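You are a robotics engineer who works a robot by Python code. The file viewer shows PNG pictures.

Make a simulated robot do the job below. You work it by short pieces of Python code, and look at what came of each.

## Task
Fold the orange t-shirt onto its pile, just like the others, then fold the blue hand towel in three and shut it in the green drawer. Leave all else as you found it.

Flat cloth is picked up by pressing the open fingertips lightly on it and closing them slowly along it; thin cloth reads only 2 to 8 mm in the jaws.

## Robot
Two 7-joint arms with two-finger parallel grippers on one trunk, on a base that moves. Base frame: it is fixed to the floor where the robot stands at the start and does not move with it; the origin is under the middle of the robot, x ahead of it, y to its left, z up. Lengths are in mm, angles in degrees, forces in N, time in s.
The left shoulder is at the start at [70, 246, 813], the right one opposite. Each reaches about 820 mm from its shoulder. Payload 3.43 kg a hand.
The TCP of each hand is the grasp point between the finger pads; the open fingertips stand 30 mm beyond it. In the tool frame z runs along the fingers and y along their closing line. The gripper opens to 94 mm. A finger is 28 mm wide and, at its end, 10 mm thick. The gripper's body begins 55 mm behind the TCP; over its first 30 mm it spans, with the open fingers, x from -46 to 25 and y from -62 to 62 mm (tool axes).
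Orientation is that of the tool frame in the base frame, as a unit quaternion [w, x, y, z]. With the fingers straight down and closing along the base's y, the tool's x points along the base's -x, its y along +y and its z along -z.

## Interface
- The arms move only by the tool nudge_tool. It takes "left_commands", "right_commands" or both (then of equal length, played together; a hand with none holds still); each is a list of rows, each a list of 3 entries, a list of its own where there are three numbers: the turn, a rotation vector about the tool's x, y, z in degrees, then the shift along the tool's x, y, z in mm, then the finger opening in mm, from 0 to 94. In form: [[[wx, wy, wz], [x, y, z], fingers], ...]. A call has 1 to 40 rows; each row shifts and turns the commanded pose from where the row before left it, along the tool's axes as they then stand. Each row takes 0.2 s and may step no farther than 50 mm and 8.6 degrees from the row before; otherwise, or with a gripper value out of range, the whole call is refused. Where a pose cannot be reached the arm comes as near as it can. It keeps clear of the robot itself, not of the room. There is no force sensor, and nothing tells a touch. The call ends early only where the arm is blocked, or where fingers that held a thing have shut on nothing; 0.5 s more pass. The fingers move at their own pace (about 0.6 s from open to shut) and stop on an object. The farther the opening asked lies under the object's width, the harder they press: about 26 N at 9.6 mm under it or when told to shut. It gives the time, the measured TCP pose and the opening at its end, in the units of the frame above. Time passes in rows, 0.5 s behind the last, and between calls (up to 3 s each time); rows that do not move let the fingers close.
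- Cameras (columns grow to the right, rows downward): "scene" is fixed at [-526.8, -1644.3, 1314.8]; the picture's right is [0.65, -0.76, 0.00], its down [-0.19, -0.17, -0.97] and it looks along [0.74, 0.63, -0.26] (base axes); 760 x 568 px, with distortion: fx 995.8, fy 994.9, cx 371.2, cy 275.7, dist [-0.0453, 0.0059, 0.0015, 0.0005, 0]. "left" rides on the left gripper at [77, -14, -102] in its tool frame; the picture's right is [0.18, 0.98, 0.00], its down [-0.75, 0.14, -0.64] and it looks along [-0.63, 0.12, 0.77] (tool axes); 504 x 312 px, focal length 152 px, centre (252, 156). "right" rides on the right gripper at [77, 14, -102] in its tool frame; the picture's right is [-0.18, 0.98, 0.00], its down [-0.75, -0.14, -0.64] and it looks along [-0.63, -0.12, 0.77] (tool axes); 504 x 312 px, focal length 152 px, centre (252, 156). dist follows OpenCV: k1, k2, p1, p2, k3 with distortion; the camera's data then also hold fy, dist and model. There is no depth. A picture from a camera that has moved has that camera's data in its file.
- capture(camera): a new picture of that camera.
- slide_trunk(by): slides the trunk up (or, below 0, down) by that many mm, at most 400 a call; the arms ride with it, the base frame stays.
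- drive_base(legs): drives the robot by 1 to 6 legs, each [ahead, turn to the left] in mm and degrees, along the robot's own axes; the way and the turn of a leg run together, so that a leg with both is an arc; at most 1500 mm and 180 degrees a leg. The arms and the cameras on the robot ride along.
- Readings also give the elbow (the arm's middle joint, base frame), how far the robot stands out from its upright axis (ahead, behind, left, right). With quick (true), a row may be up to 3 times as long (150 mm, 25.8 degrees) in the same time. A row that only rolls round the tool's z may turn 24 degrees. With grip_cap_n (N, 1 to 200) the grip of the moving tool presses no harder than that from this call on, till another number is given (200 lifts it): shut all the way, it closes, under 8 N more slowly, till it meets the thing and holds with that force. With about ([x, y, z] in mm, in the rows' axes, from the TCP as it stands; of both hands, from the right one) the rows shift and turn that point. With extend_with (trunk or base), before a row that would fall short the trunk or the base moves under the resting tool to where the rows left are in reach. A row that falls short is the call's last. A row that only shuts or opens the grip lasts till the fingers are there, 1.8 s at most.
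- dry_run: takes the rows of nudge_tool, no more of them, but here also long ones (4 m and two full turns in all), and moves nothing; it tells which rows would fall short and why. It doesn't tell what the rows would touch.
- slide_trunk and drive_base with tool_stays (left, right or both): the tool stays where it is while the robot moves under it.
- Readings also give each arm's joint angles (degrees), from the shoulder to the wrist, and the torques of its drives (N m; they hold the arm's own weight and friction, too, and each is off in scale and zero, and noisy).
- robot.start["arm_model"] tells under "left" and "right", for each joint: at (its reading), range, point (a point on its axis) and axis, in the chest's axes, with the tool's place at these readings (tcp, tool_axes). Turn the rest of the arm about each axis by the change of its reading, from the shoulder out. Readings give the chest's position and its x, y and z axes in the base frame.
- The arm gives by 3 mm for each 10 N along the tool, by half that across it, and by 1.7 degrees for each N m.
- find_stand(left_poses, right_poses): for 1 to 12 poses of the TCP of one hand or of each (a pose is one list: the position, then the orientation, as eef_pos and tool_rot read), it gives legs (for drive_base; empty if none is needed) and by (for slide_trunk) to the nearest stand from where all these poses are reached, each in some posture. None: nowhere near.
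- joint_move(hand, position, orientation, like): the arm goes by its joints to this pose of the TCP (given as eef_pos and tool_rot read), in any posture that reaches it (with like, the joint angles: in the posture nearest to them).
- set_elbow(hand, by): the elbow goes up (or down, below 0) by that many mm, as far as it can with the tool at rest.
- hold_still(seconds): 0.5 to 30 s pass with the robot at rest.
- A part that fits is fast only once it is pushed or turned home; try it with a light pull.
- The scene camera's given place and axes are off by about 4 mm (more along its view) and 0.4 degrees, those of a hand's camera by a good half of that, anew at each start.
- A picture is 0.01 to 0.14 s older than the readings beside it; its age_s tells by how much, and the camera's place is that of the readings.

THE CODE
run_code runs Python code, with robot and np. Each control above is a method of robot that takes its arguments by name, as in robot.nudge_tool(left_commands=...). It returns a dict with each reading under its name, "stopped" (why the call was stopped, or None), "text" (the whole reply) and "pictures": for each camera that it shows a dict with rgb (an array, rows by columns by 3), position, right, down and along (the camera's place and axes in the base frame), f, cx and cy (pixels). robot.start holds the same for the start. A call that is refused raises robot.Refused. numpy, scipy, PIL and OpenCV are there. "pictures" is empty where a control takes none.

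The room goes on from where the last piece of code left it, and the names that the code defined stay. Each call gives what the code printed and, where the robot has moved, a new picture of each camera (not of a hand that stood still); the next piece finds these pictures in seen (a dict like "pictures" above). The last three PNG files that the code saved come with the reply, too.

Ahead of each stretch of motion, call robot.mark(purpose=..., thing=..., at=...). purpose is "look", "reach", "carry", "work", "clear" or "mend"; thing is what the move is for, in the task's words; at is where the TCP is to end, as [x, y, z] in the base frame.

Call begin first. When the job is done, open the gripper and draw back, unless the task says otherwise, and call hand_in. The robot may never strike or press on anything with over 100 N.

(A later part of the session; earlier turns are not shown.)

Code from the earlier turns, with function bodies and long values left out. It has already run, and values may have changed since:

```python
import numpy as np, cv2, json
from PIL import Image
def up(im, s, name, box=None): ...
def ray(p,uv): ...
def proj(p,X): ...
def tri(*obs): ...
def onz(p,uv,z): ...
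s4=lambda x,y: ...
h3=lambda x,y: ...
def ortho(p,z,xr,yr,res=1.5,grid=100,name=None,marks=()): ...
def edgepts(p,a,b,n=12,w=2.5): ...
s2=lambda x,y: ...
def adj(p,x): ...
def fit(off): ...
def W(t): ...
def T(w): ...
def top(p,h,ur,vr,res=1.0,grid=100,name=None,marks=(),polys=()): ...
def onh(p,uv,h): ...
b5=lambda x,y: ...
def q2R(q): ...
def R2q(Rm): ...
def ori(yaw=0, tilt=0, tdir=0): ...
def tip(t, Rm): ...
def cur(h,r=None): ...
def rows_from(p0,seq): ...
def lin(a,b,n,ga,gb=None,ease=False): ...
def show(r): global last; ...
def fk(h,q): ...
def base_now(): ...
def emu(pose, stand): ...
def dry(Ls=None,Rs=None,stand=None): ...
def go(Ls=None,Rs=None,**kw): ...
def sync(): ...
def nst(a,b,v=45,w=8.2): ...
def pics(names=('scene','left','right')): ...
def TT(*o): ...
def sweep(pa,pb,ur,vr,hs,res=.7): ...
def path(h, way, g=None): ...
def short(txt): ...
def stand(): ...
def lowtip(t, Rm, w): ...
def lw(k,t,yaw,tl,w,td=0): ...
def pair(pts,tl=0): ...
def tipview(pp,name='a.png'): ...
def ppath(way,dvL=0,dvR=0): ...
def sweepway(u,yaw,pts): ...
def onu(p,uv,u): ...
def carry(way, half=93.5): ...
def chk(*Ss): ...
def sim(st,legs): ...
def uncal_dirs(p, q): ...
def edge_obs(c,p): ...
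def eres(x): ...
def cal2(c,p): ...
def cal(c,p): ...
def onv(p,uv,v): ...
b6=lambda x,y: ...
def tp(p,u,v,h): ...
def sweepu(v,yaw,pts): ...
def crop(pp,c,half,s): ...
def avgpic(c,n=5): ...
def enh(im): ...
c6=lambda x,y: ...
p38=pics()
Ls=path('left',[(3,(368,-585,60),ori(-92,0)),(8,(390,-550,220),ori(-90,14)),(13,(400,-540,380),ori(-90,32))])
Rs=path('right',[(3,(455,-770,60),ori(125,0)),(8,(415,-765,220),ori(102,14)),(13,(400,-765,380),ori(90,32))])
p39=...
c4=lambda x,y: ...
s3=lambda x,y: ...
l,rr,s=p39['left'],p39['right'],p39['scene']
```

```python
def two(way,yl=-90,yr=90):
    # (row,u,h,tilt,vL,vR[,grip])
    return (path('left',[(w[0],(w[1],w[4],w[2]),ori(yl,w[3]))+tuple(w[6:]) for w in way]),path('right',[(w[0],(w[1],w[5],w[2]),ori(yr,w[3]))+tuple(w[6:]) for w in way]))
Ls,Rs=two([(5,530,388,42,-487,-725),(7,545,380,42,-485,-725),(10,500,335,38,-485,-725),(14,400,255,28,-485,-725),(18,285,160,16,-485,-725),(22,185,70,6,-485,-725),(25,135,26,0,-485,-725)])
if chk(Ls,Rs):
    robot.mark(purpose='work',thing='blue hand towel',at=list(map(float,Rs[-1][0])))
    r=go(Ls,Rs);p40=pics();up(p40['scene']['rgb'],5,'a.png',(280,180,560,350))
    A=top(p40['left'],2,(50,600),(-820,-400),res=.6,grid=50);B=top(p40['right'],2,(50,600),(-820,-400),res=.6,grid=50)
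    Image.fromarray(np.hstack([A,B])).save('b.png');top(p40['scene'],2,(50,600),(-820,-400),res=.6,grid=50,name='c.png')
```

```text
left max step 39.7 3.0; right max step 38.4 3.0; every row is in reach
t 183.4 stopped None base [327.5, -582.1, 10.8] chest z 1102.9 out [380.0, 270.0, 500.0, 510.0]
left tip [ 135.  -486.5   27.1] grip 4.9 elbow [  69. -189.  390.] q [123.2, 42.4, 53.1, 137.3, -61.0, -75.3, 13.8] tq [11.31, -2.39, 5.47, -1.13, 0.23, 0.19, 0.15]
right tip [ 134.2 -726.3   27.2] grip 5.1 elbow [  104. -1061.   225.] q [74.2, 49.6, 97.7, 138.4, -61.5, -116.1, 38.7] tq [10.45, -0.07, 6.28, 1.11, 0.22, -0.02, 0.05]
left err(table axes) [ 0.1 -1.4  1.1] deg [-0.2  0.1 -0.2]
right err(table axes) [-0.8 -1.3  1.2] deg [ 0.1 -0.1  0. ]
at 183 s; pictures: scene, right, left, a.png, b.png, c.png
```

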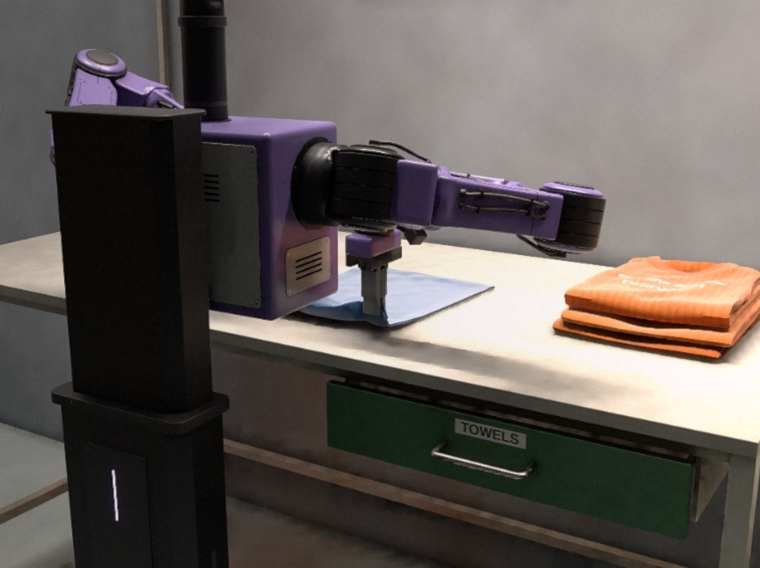

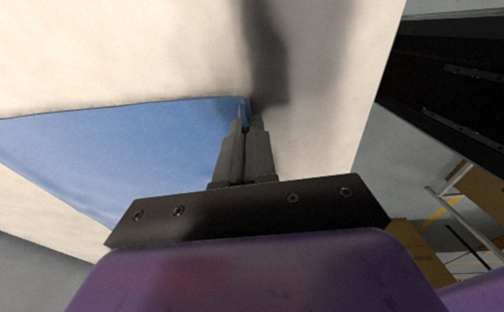

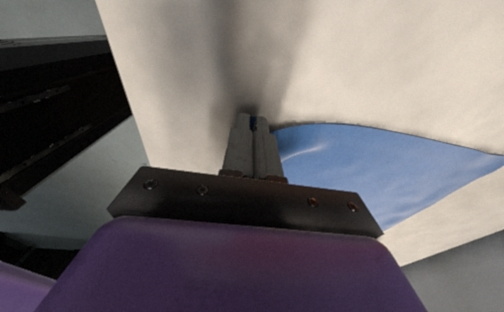

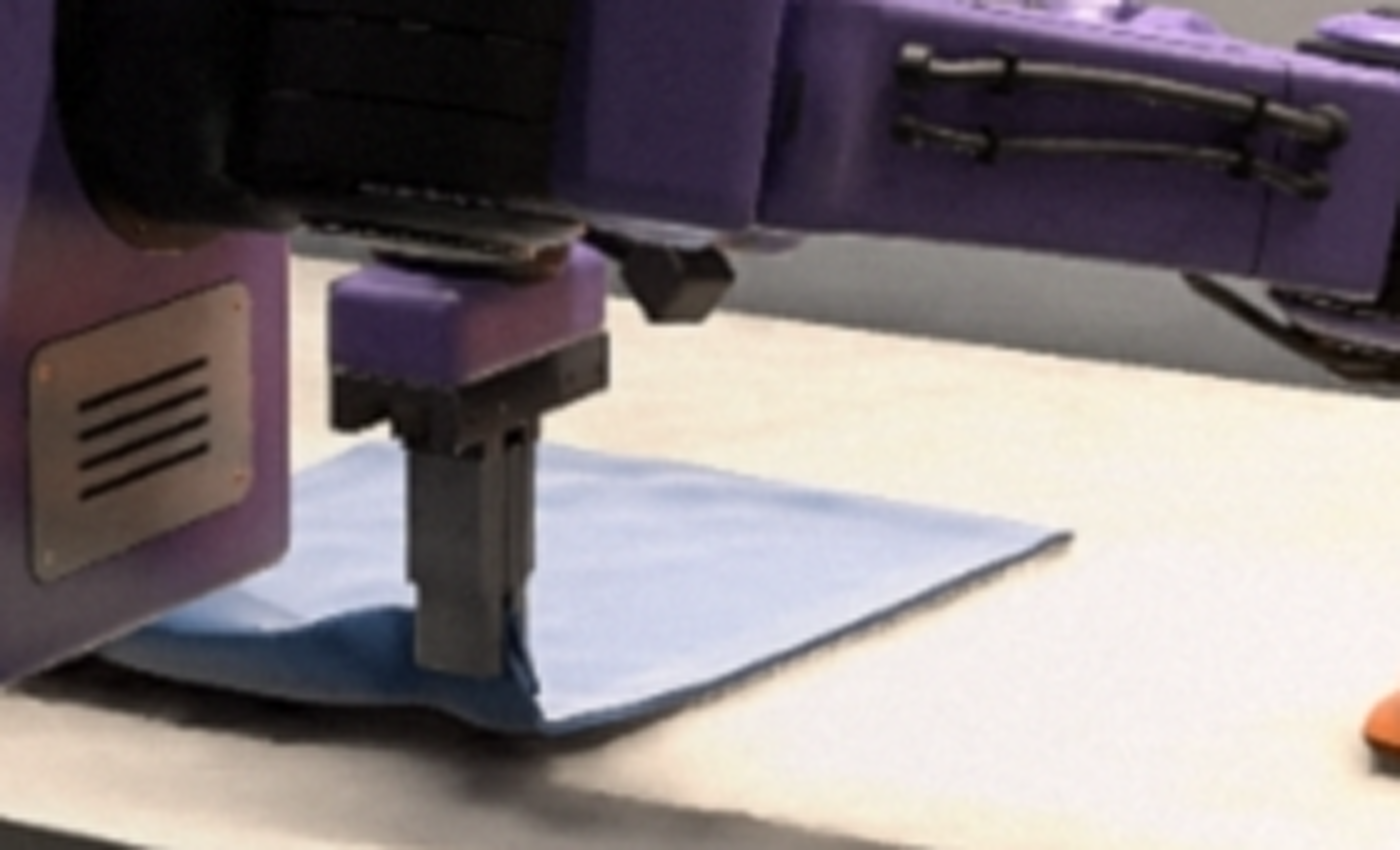

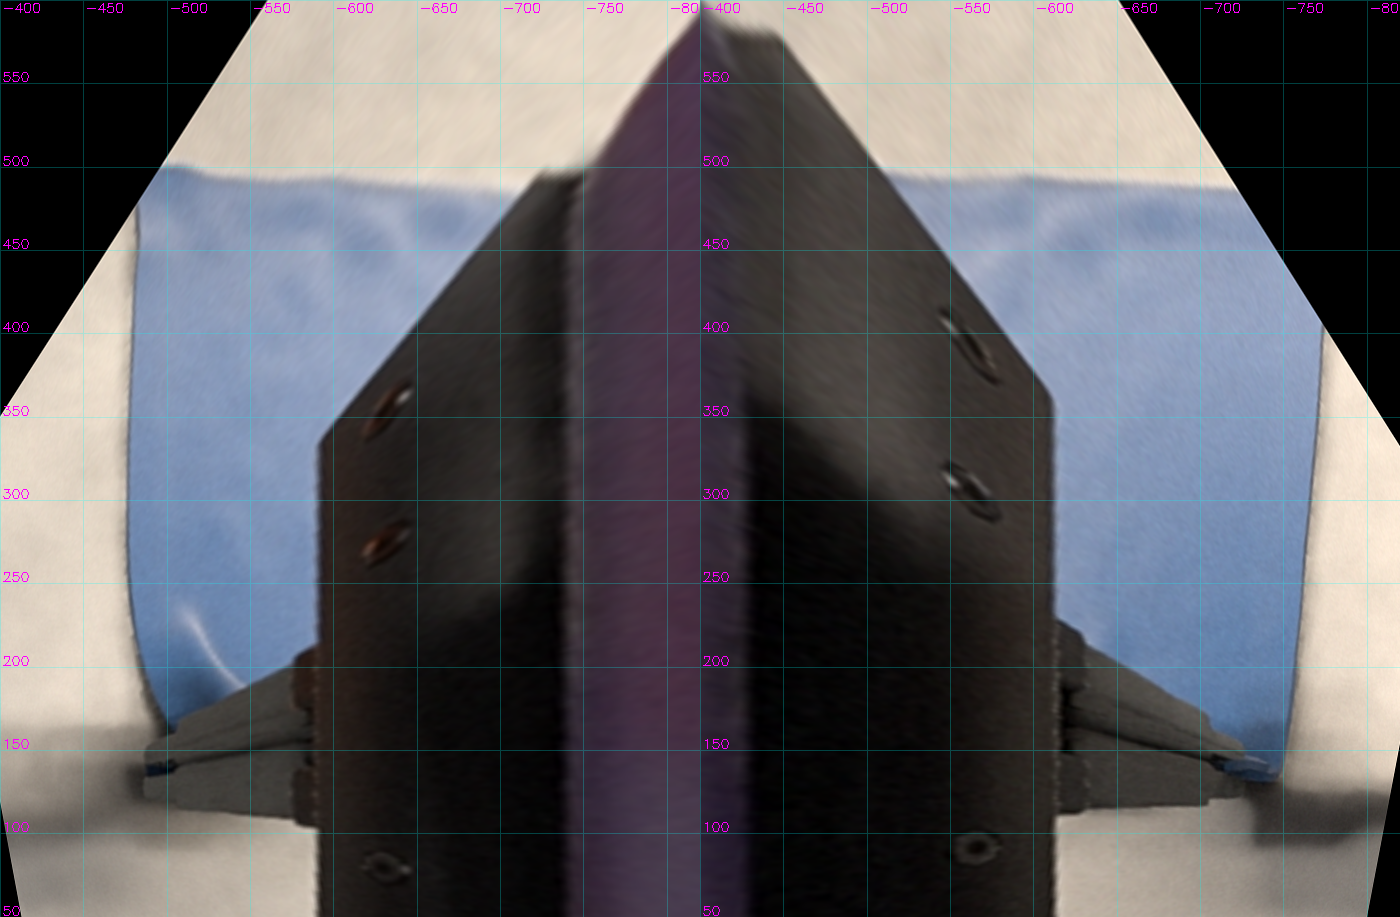

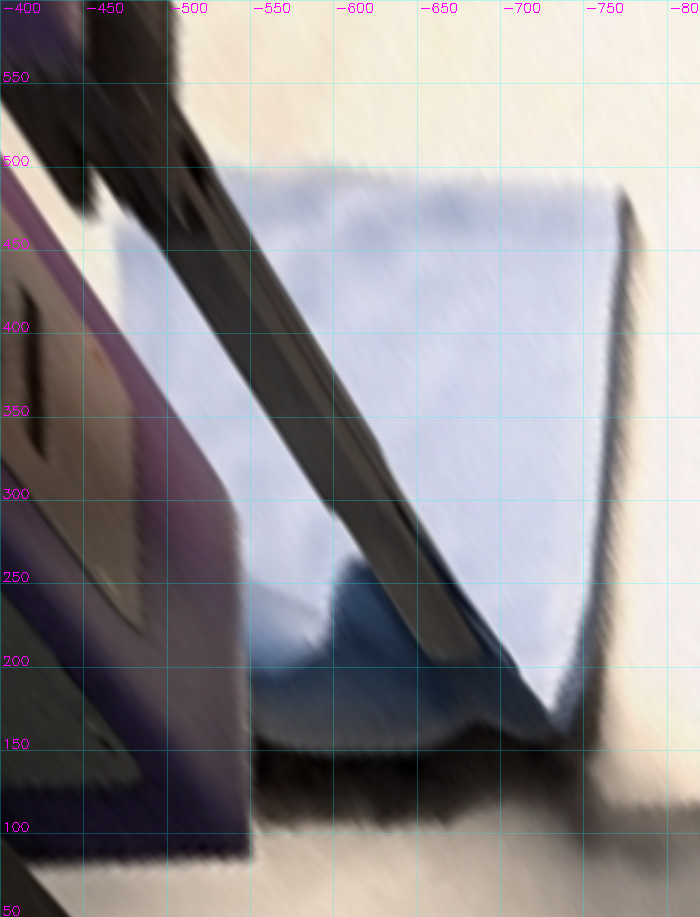

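```python
p=pics()
print(cur('left'),cur('right'))
up(p['scene']['rgb'],2,'scene.png',None) if False else None
from PIL import Image
Image.fromarray(p['scene']['rgb']).resize((1520,1136),Image.LANCZOS).save('scene.png')
Image.fromarray(p['left']['rgb']).resize((1512,936),Image.LANCZOS).save('left.png')
Image.fromarray(p['right']['rgb']).resize((1512,936),Image.LANCZOS).save('right.png')
```

```text
(array([ 627.2, -400.3,  881.1]), array([[-0.14113637,  0.98998954, -0.00111105],
       [ 0.98998153,  0.14113037, -0.0043341 ],
       [-0.00413391, -0.00171162, -0.99998999]])) (array([ 660.8, -637.9,  881.2]), array([[ 0.14392851, -0.98958722,  0.00130898],
       [-0.98958722, -0.14392651,  0.00151313],
       [-0.00130898, -0.00151313, -0.999998  ]]))
at 183 s; pictures: scene.png, left.png, right.png
```

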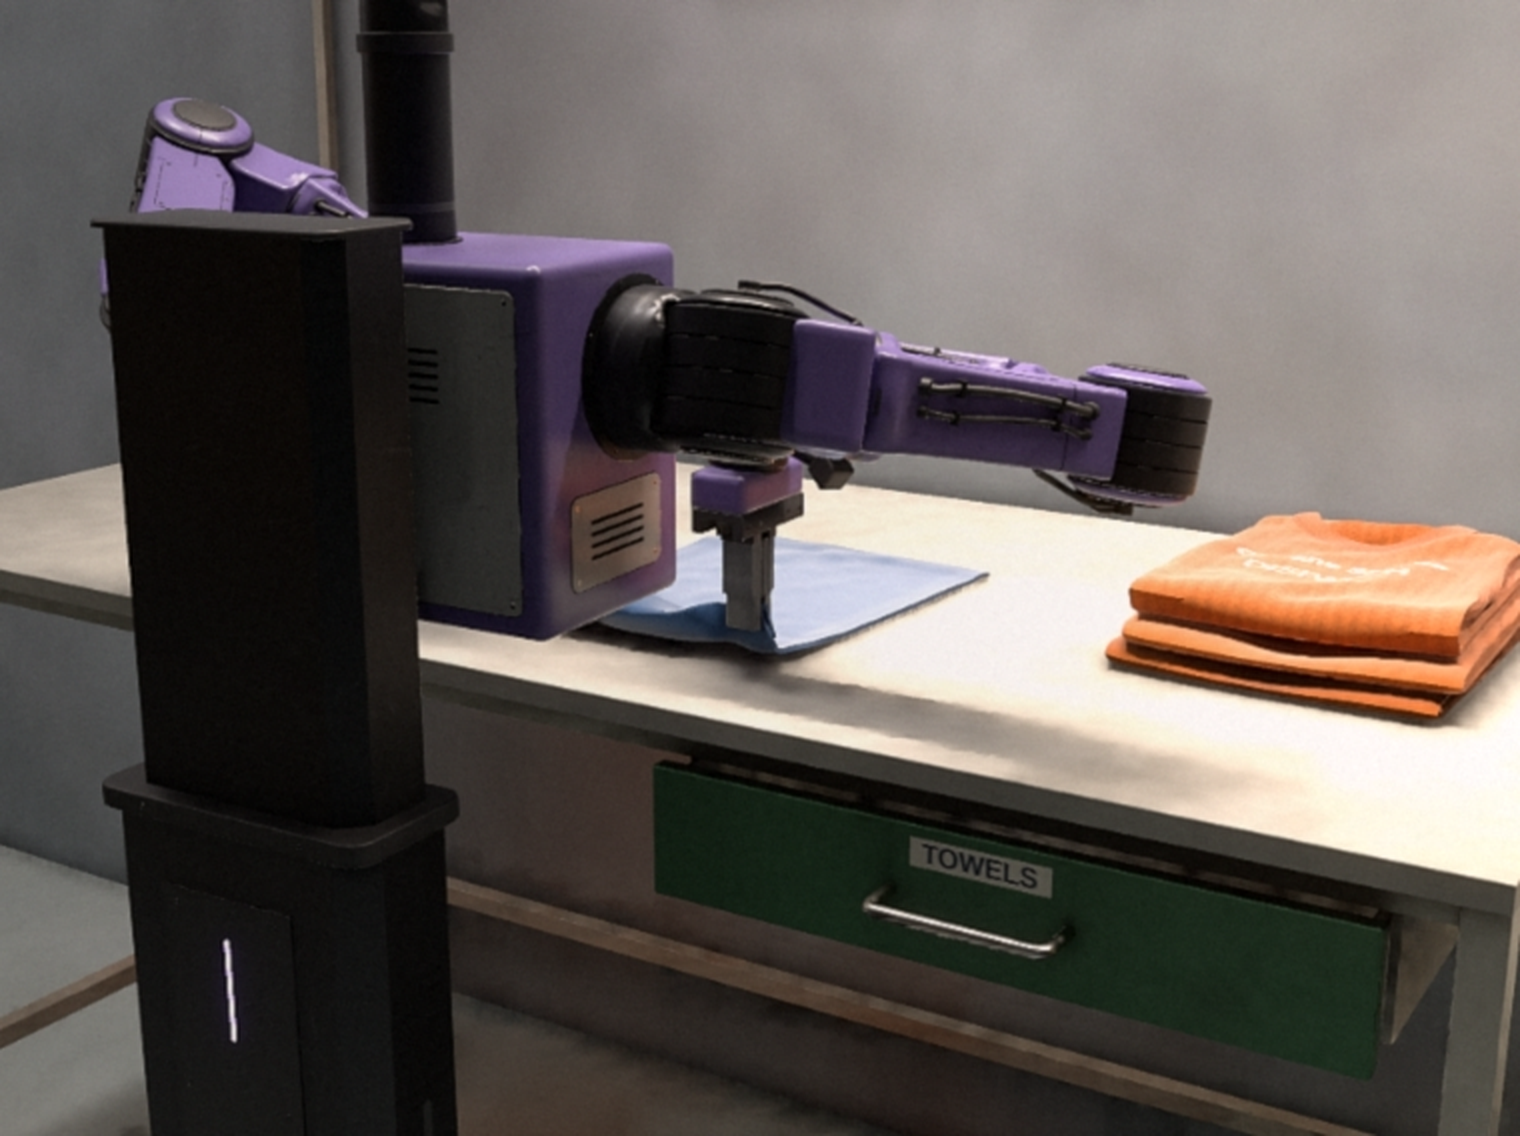

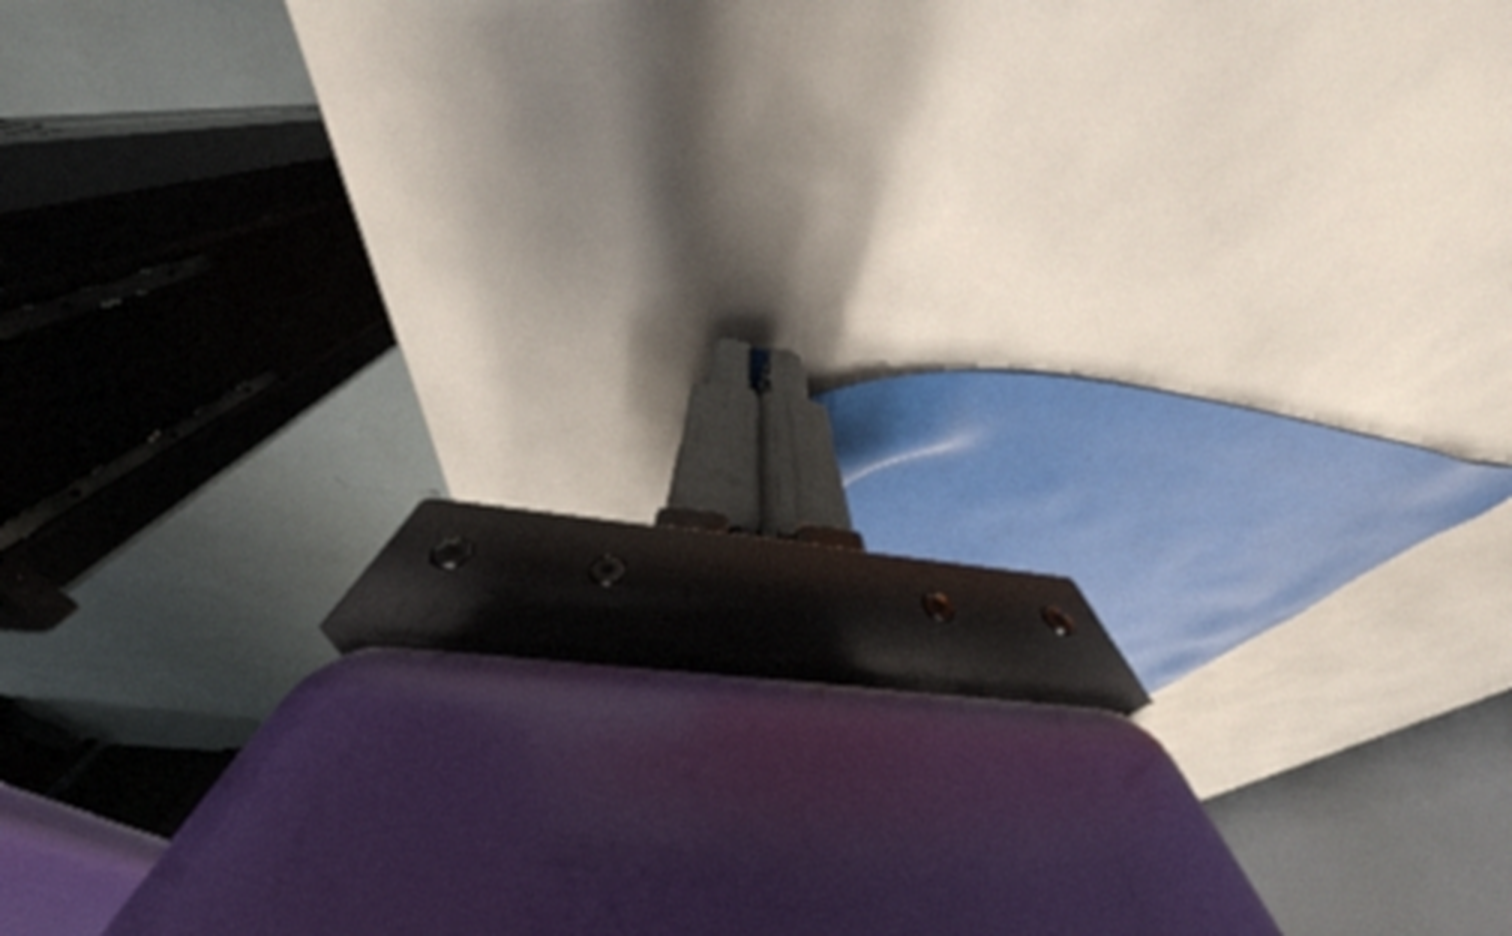

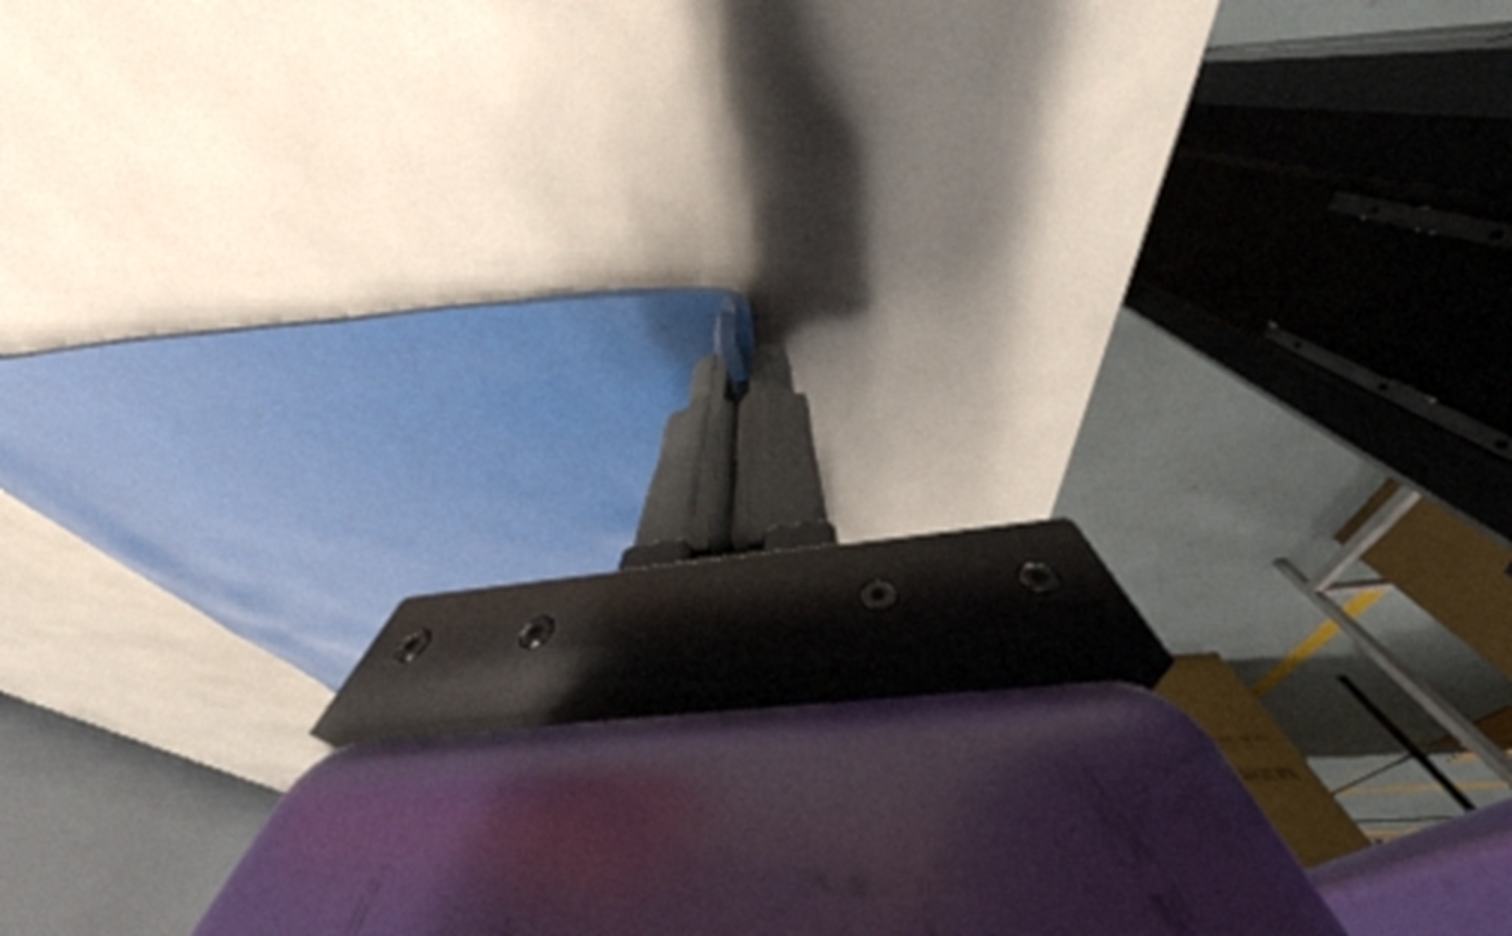

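```python
p41={c:avgpic(c,6) for c in('scene','left','right')}
tipview(p41,'a.png')
up(p41['scene']['rgb'],6,'b.png',(280,250,510,345))
a=top(p41['left'],0,(50,560),(-830,-420),.6,50);b=top(p41['right'],0,(50,560),(-830,-420),.6,50);c=top(p41['scene'],0,(50,560),(-830,-420),.6,50)
Image.fromarray(np.hstack([a,b,c])).save('c.png')
```

```text
at 183 s; pictures: a.png, b.png
```

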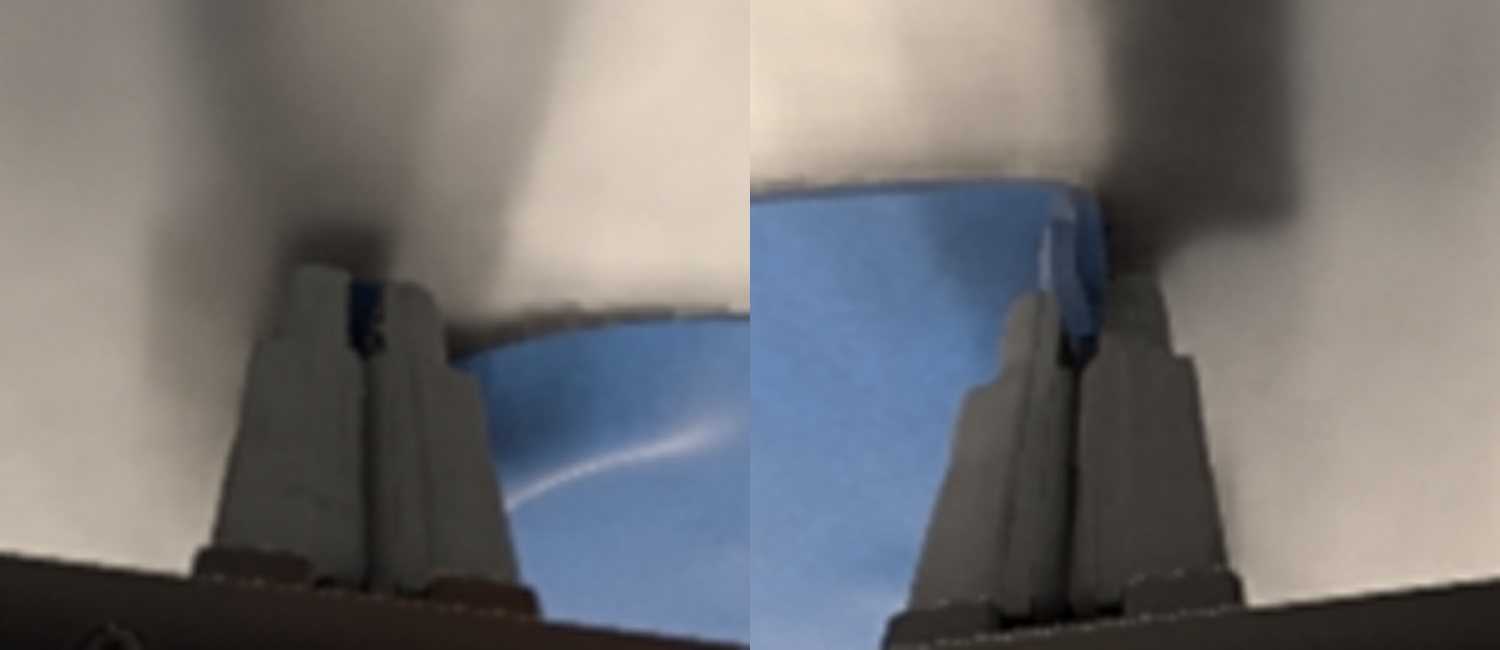

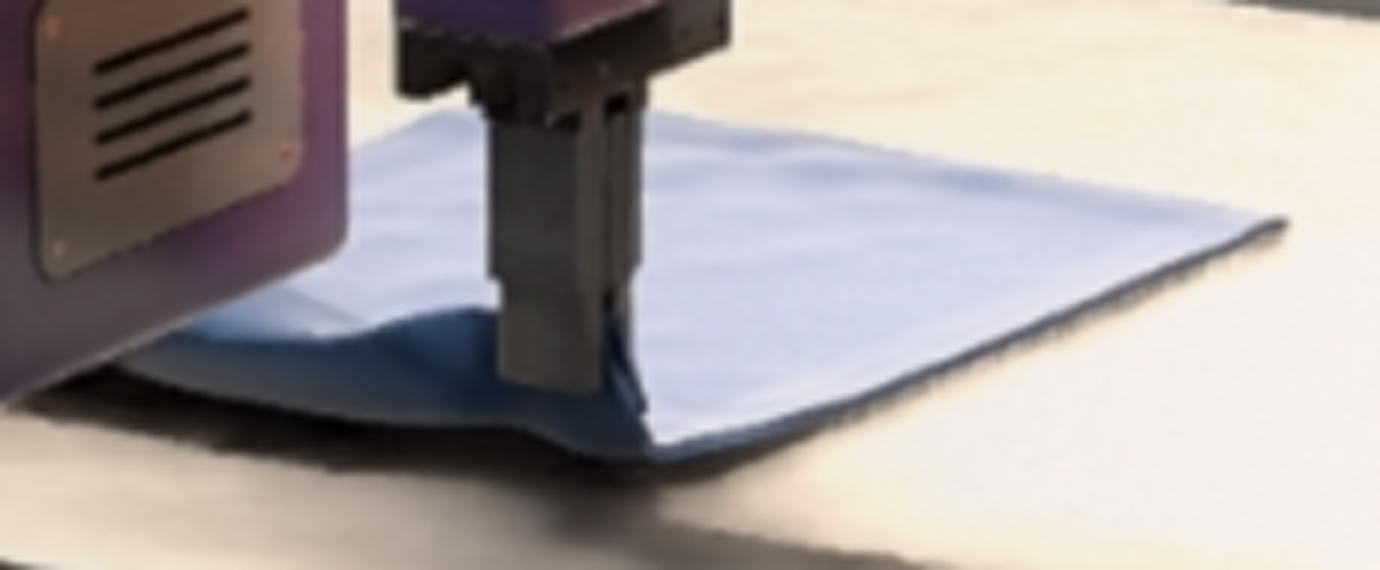

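View c.png

```text
The path c.png is not an absolute path, it should start with `/`. Maybe you meant /c.png?
```

```python
import os;print(os.getcwd(),os.listdir('.')[:40])
Image.fromarray(cv2.resize(np.hstack([a,b,c]),None,fx=.75,fy=.75,interpolation=cv2.INTER_AREA)).save('c2.png')
```

```text
/workdir/runs/start0 ['now.json', '.link', '.new', 'a.png', '.mark', 'c.png', 'scene.png', '.shown', 'printed.txt', 'left.png', 'pics', 'b.png', 'right.png']
at 183 s; pictures: c2.png
```

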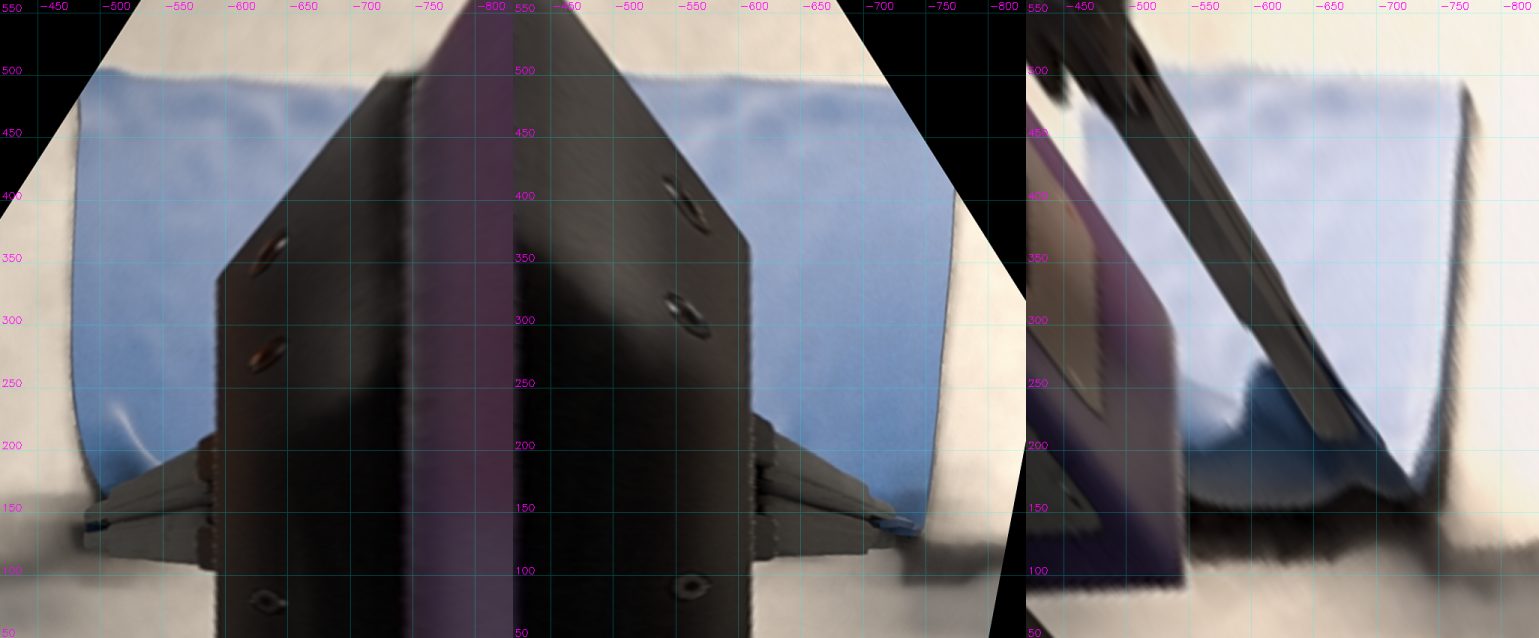

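```python
RL=ori(-90,0);RR=ori(90,0)
Ls=path('left',[(3,(170,-486,62),RL),(6,(240,-487,76),RL),(9,(305,-488,52),RL),(12,(332,-488,20),RL)])
Rs=path('right',[(3,(162,-728,56),RR),(6,(222,-734,66),RR),(9,(278,-740,46),RR),(12,(300,-742,20),RR)])
if chk(Ls,Rs):
    robot.mark(purpose='work',thing='blue hand towel (fold near third over)',at=list(map(float,Rs[-1][0])))
    r=go(Ls,Rs)
    p42={c:avgpic(c,4) for c in('scene','left','right')}
    def tv(p,name='c2.png',h=2,ur=(150,560),vr=(-830,-420)):
        Image.fromarray(np.hstack([top(p[c],h,ur,vr,.8,50) for c in('left','right','scene')])).save(name)
    tv(p42);up(p42['scene']['rgb'],6,'b.png',(280,250,510,345));tipview(p42,'a.png')
```

```text
left max step 25.8 0.0; right max step 22.3 0.0; every row is in reach
t 186.2 stopped None base [327.5, -582.1, 10.8] chest z 1102.9 out [580.0, 270.0, 440.0, 490.0]
left tip [ 332.4 -489.8   20.5] grip 4.9 elbow [ 126. -250.  354.] q [109.6, 28.1, 58.9, 92.7, -49.1, -81.3, -12.8] tq [16.75, 0.15, 6.36, -2.42, -0.23, -0.13, 0.18]
right tip [ 299.4 -742.4   21.1] grip 5.1 elbow [  127. -1029.   217.] q [73.1, 41.9, 103.4, 105.6, -62.4, -116.9, 13.1] tq [13.25, 1.95, 7.85, 1.11, -0.17, -0.37, 0.0]
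left err(table axes) [ 0.5 -1.8  0.5] deg [ 0.   0.2 -0.2]
right err(table axes) [-0.6 -0.4  1.1] deg [ 0.2 -0.   0. ]
at 186 s; pictures: scene, right, left, c2.png, b.png, a.png
```

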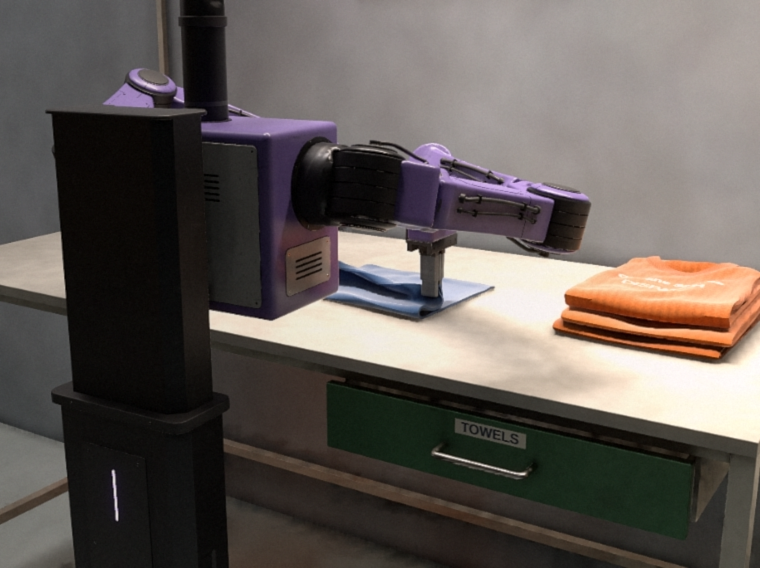

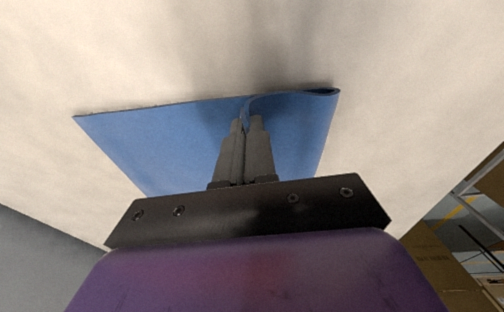

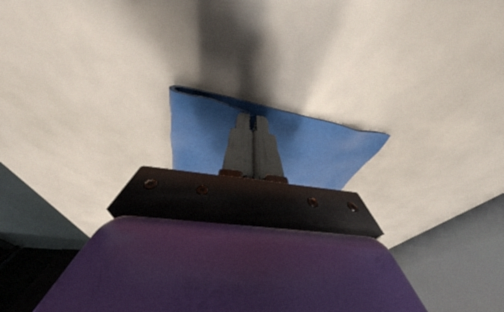

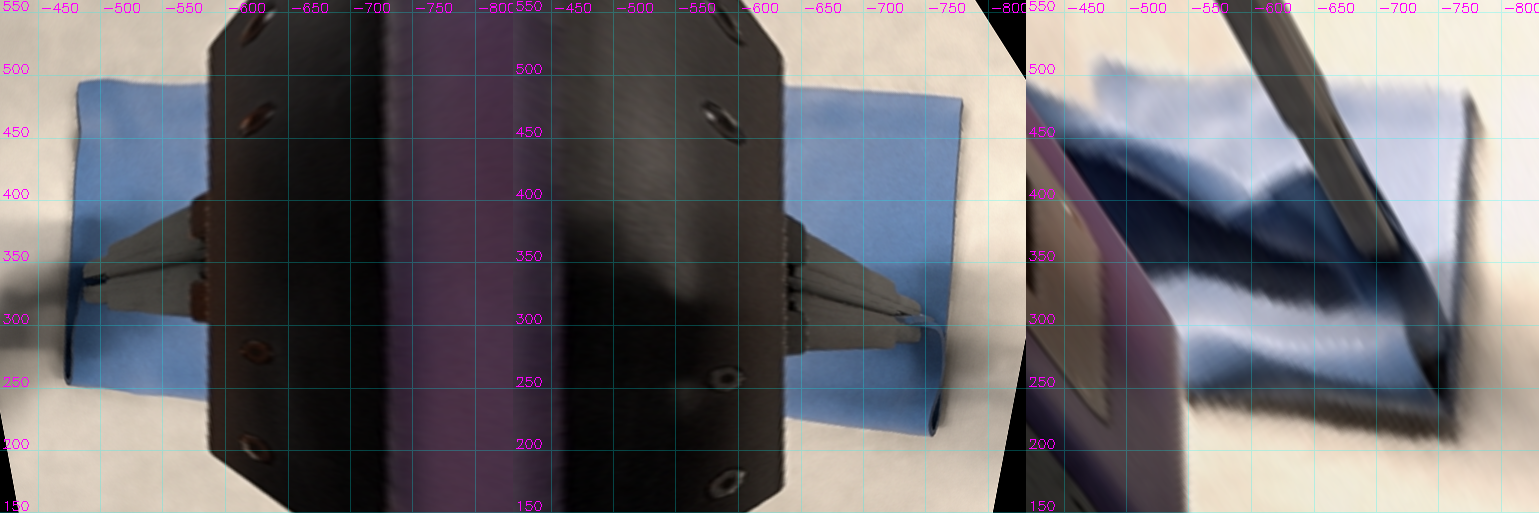

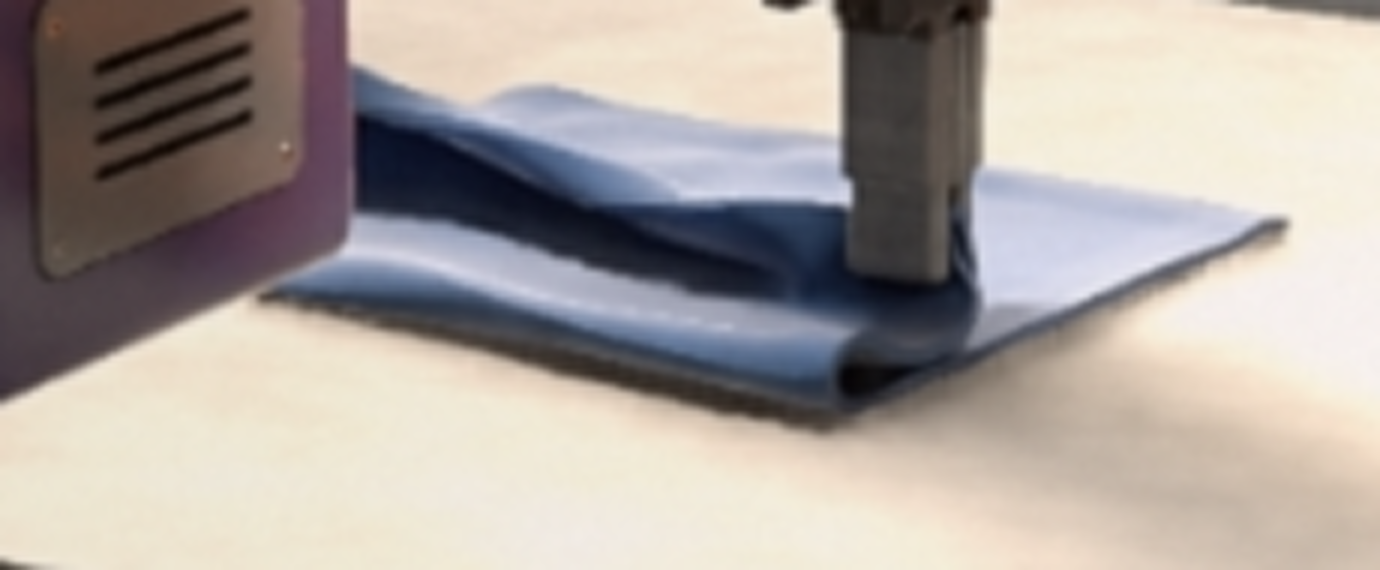

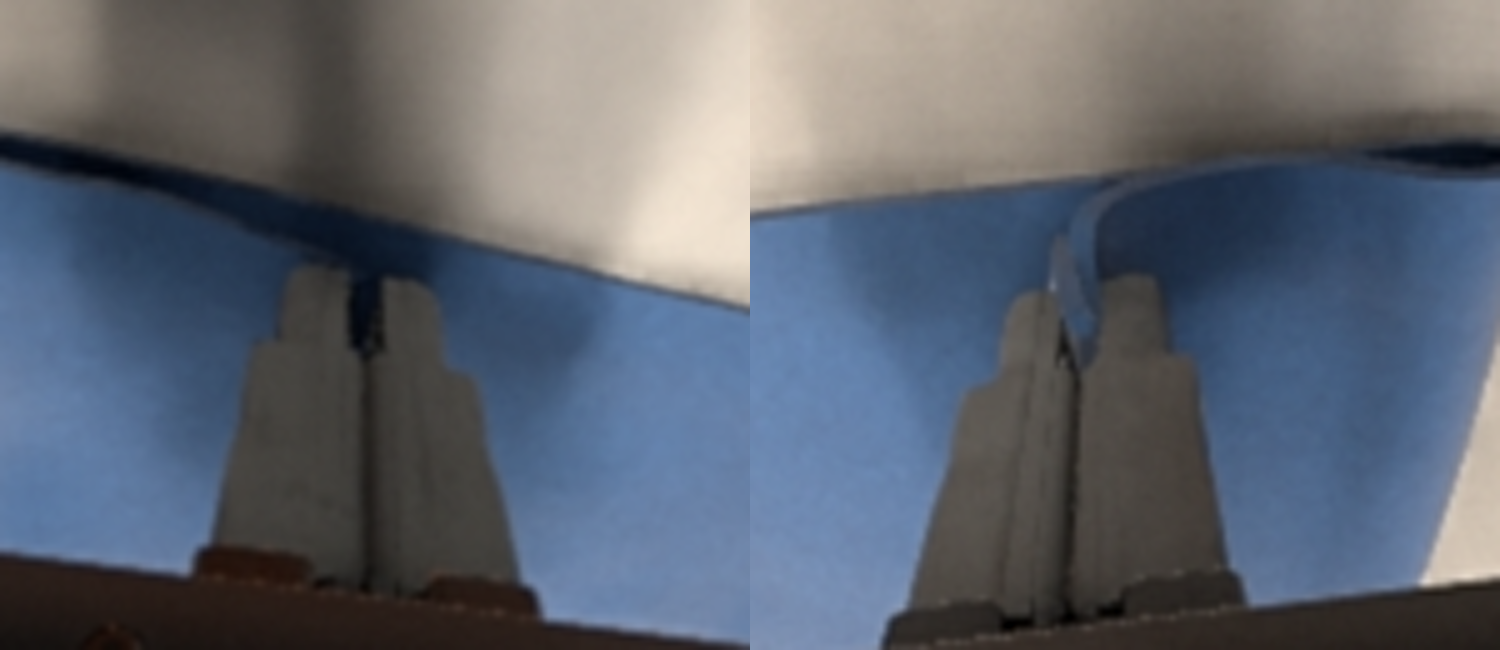

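```python
Ls=path('left',[(2,(318,-488,44),RL),(5,(272,-487,54),RL),(7,(262,-486,40),RL),(10,(277,-486,20),RL)])
if chk(Ls,None):
    robot.mark(purpose='mend',thing='blue hand towel (square the first fold)',at=list(map(float,Ls[-1][0])))
    r=go(Ls,None)
    p43={c:avgpic(c,4) for c in('scene','left','right')}
    tv(p43);up(p43['scene']['rgb'],6,'b.png',(280,250,510,345));tipview(p43,'a.png')
```

```text
left max step 18.8 0.0; every row is in reach
t 188.7 stopped None base [327.5, -582.1, 10.8] chest z 1102.2 out [540.0, 270.0, 460.0, 490.0]
left tip [ 277.7 -487.    20.6] grip 4.9 elbow [ 108. -227.  370.] q [114.6, 33.1, 56.0, 106.8, -52.4, -78.0, -6.2] tq [14.84, -1.32, 6.47, -2.06, -0.03, 0.09, 0.14]
right tip [ 299.2 -742.9   20.9] grip 5.1 elbow [  127. -1029.   217.] q [73.2, 42.0, 103.3, 105.7, -62.3, -117.0, 13.2] tq [14.08, 0.51, 8.06, 0.79, -0.17, -0.23, 0.02]
left err(table axes) [ 0.8 -0.9  0.6] deg [-0.2  0.2 -0.2]
at 189 s; pictures: scene, left, c2.png, b.png, a.png
```

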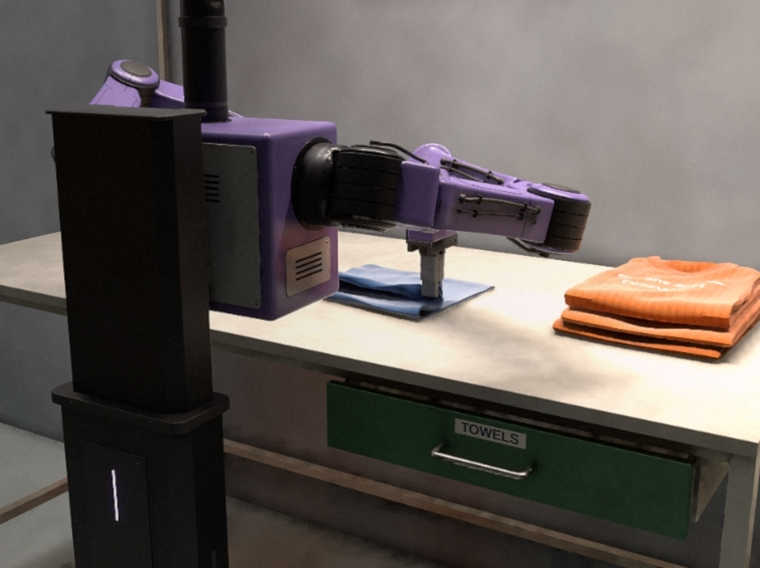

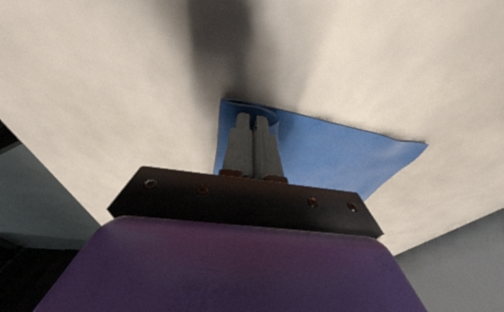

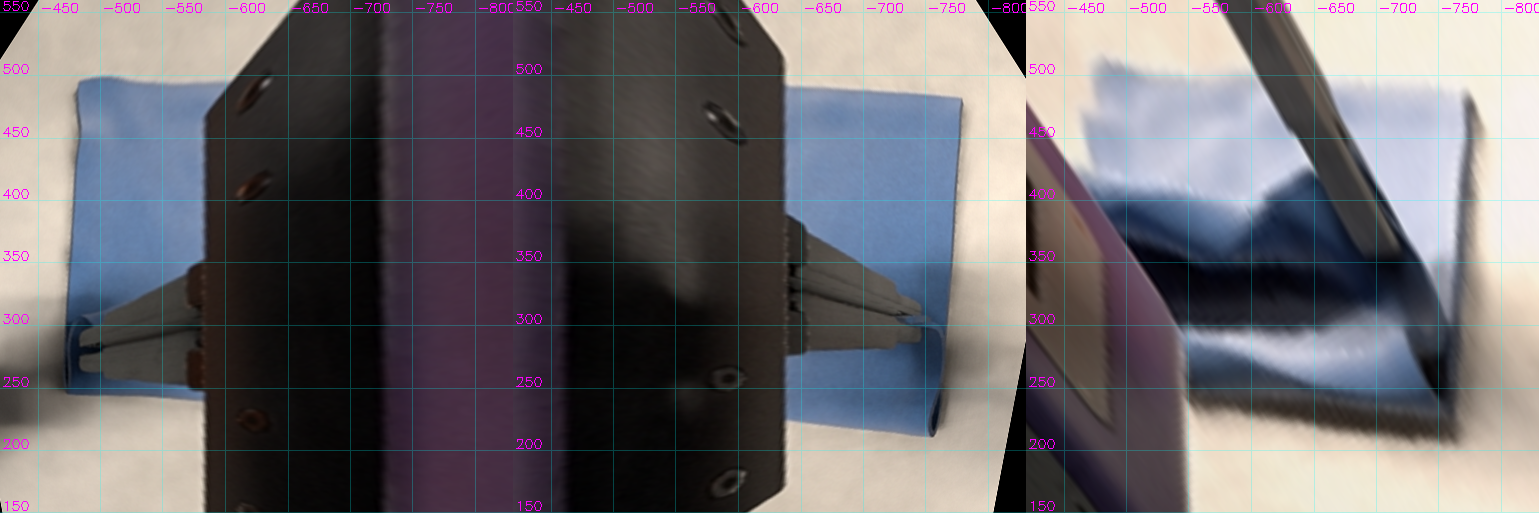

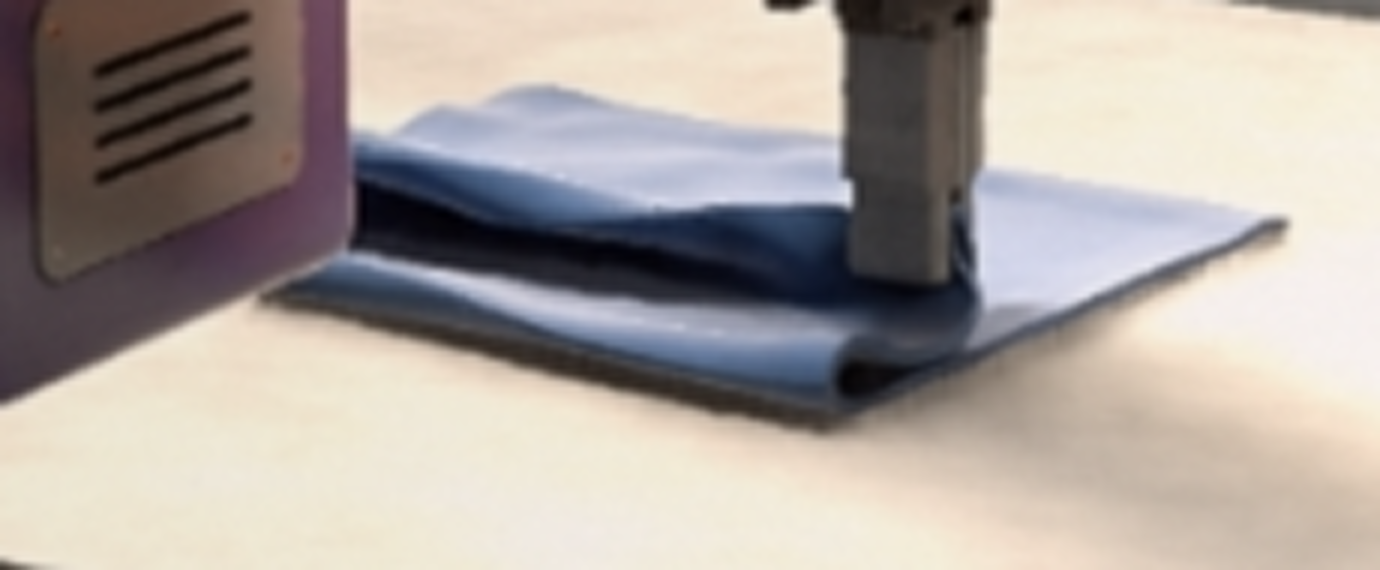

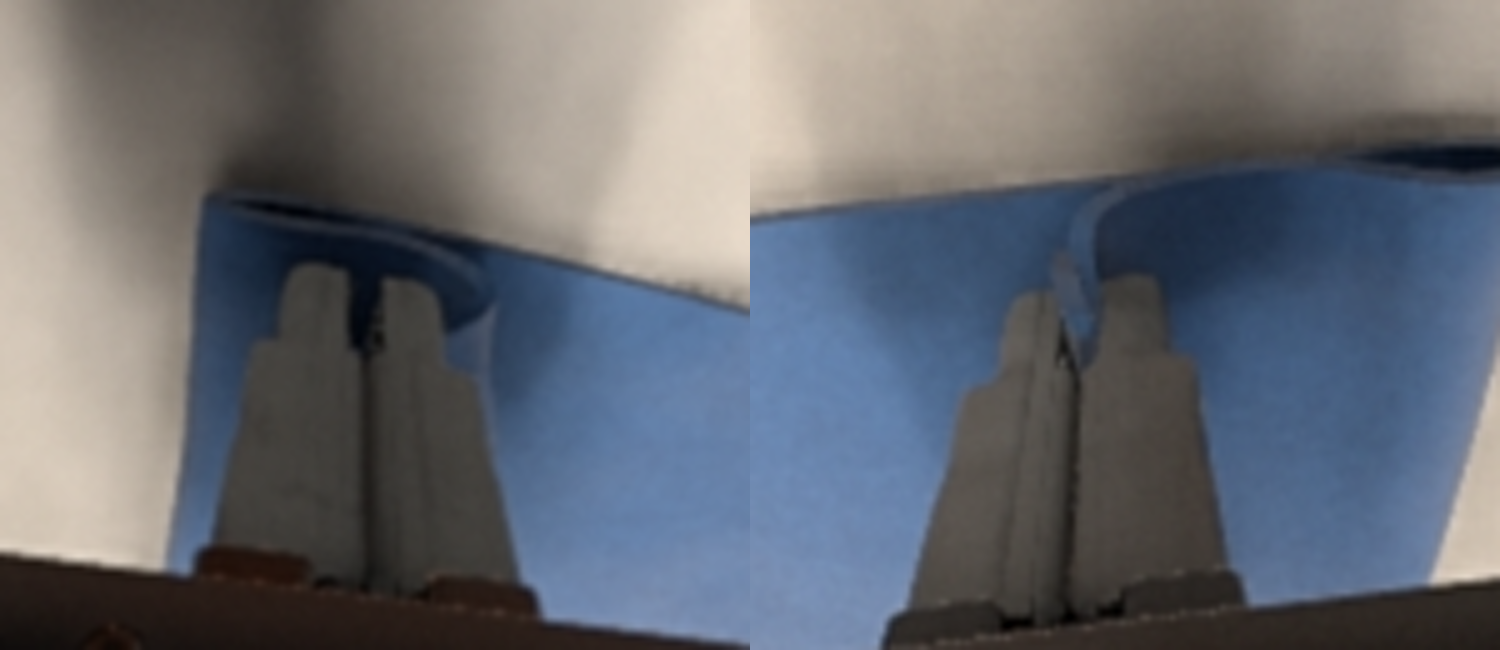

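```python
Ls=path('left',[(2,(252,-490,50),RL),(5,(180,-493,52),RL),(7,(142,-490,30),RL),(9,(172,-488,44),RL),(11,(222,-487,48),RL),(14,(274,-486,20),RL)])
Rs=path('right',[(2,(285,-739,42),RR),(5,(238,-732,60),RR),(7,(208,-728,60),RR),(9,(230,-732,60),RR),(11,(268,-738,46),RR),(14,(298,-742,20),RR)])
if chk(Ls,Rs):
    robot.mark(purpose='mend',thing='blue hand towel (square the first fold)',at=list(map(float,Ls[-1][0])))
    r=go(Ls,Rs)
    p44={c:avgpic(c,4) for c in('scene','left','right')}
    tv(p44);up(p44['scene']['rgb'],6,'b.png',(280,250,510,345));tipview(p44,'a.png')
```

```text
left max step 26.7 0.0; right max step 21.1 0.0; every row is in reach
t 192.2 stopped None base [327.5, -582.1, 10.8] chest z 1102.0 out [530.0, 270.0, 460.0, 490.0]
left tip [ 274.  -487.1   20.6] grip 4.9 elbow [ 107. -225.  368.] q [114.2, 33.7, 56.6, 107.6, -53.0, -78.5, -5.4] tq [14.72, -1.29, 6.41, -2.14, -0.05, 0.14, 0.11]
right tip [ 296.8 -742.7   21.3] grip 5.1 elbow [  127. -1030.   217.] q [73.2, 42.2, 103.3, 106.2, -62.2, -117.0, 13.5] tq [13.4, 1.55, 8.3, 1.17, -0.23, -0.23, 0.03]
left err(table axes) [ 0.  -1.   0.6] deg [-0.2  0.2 -0.2]
right err(table axes) [-1.2 -0.7  1.3] deg [0. 0. 0.]
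at 192 s; pictures: scene, left, c2.png, b.png, a.png
```

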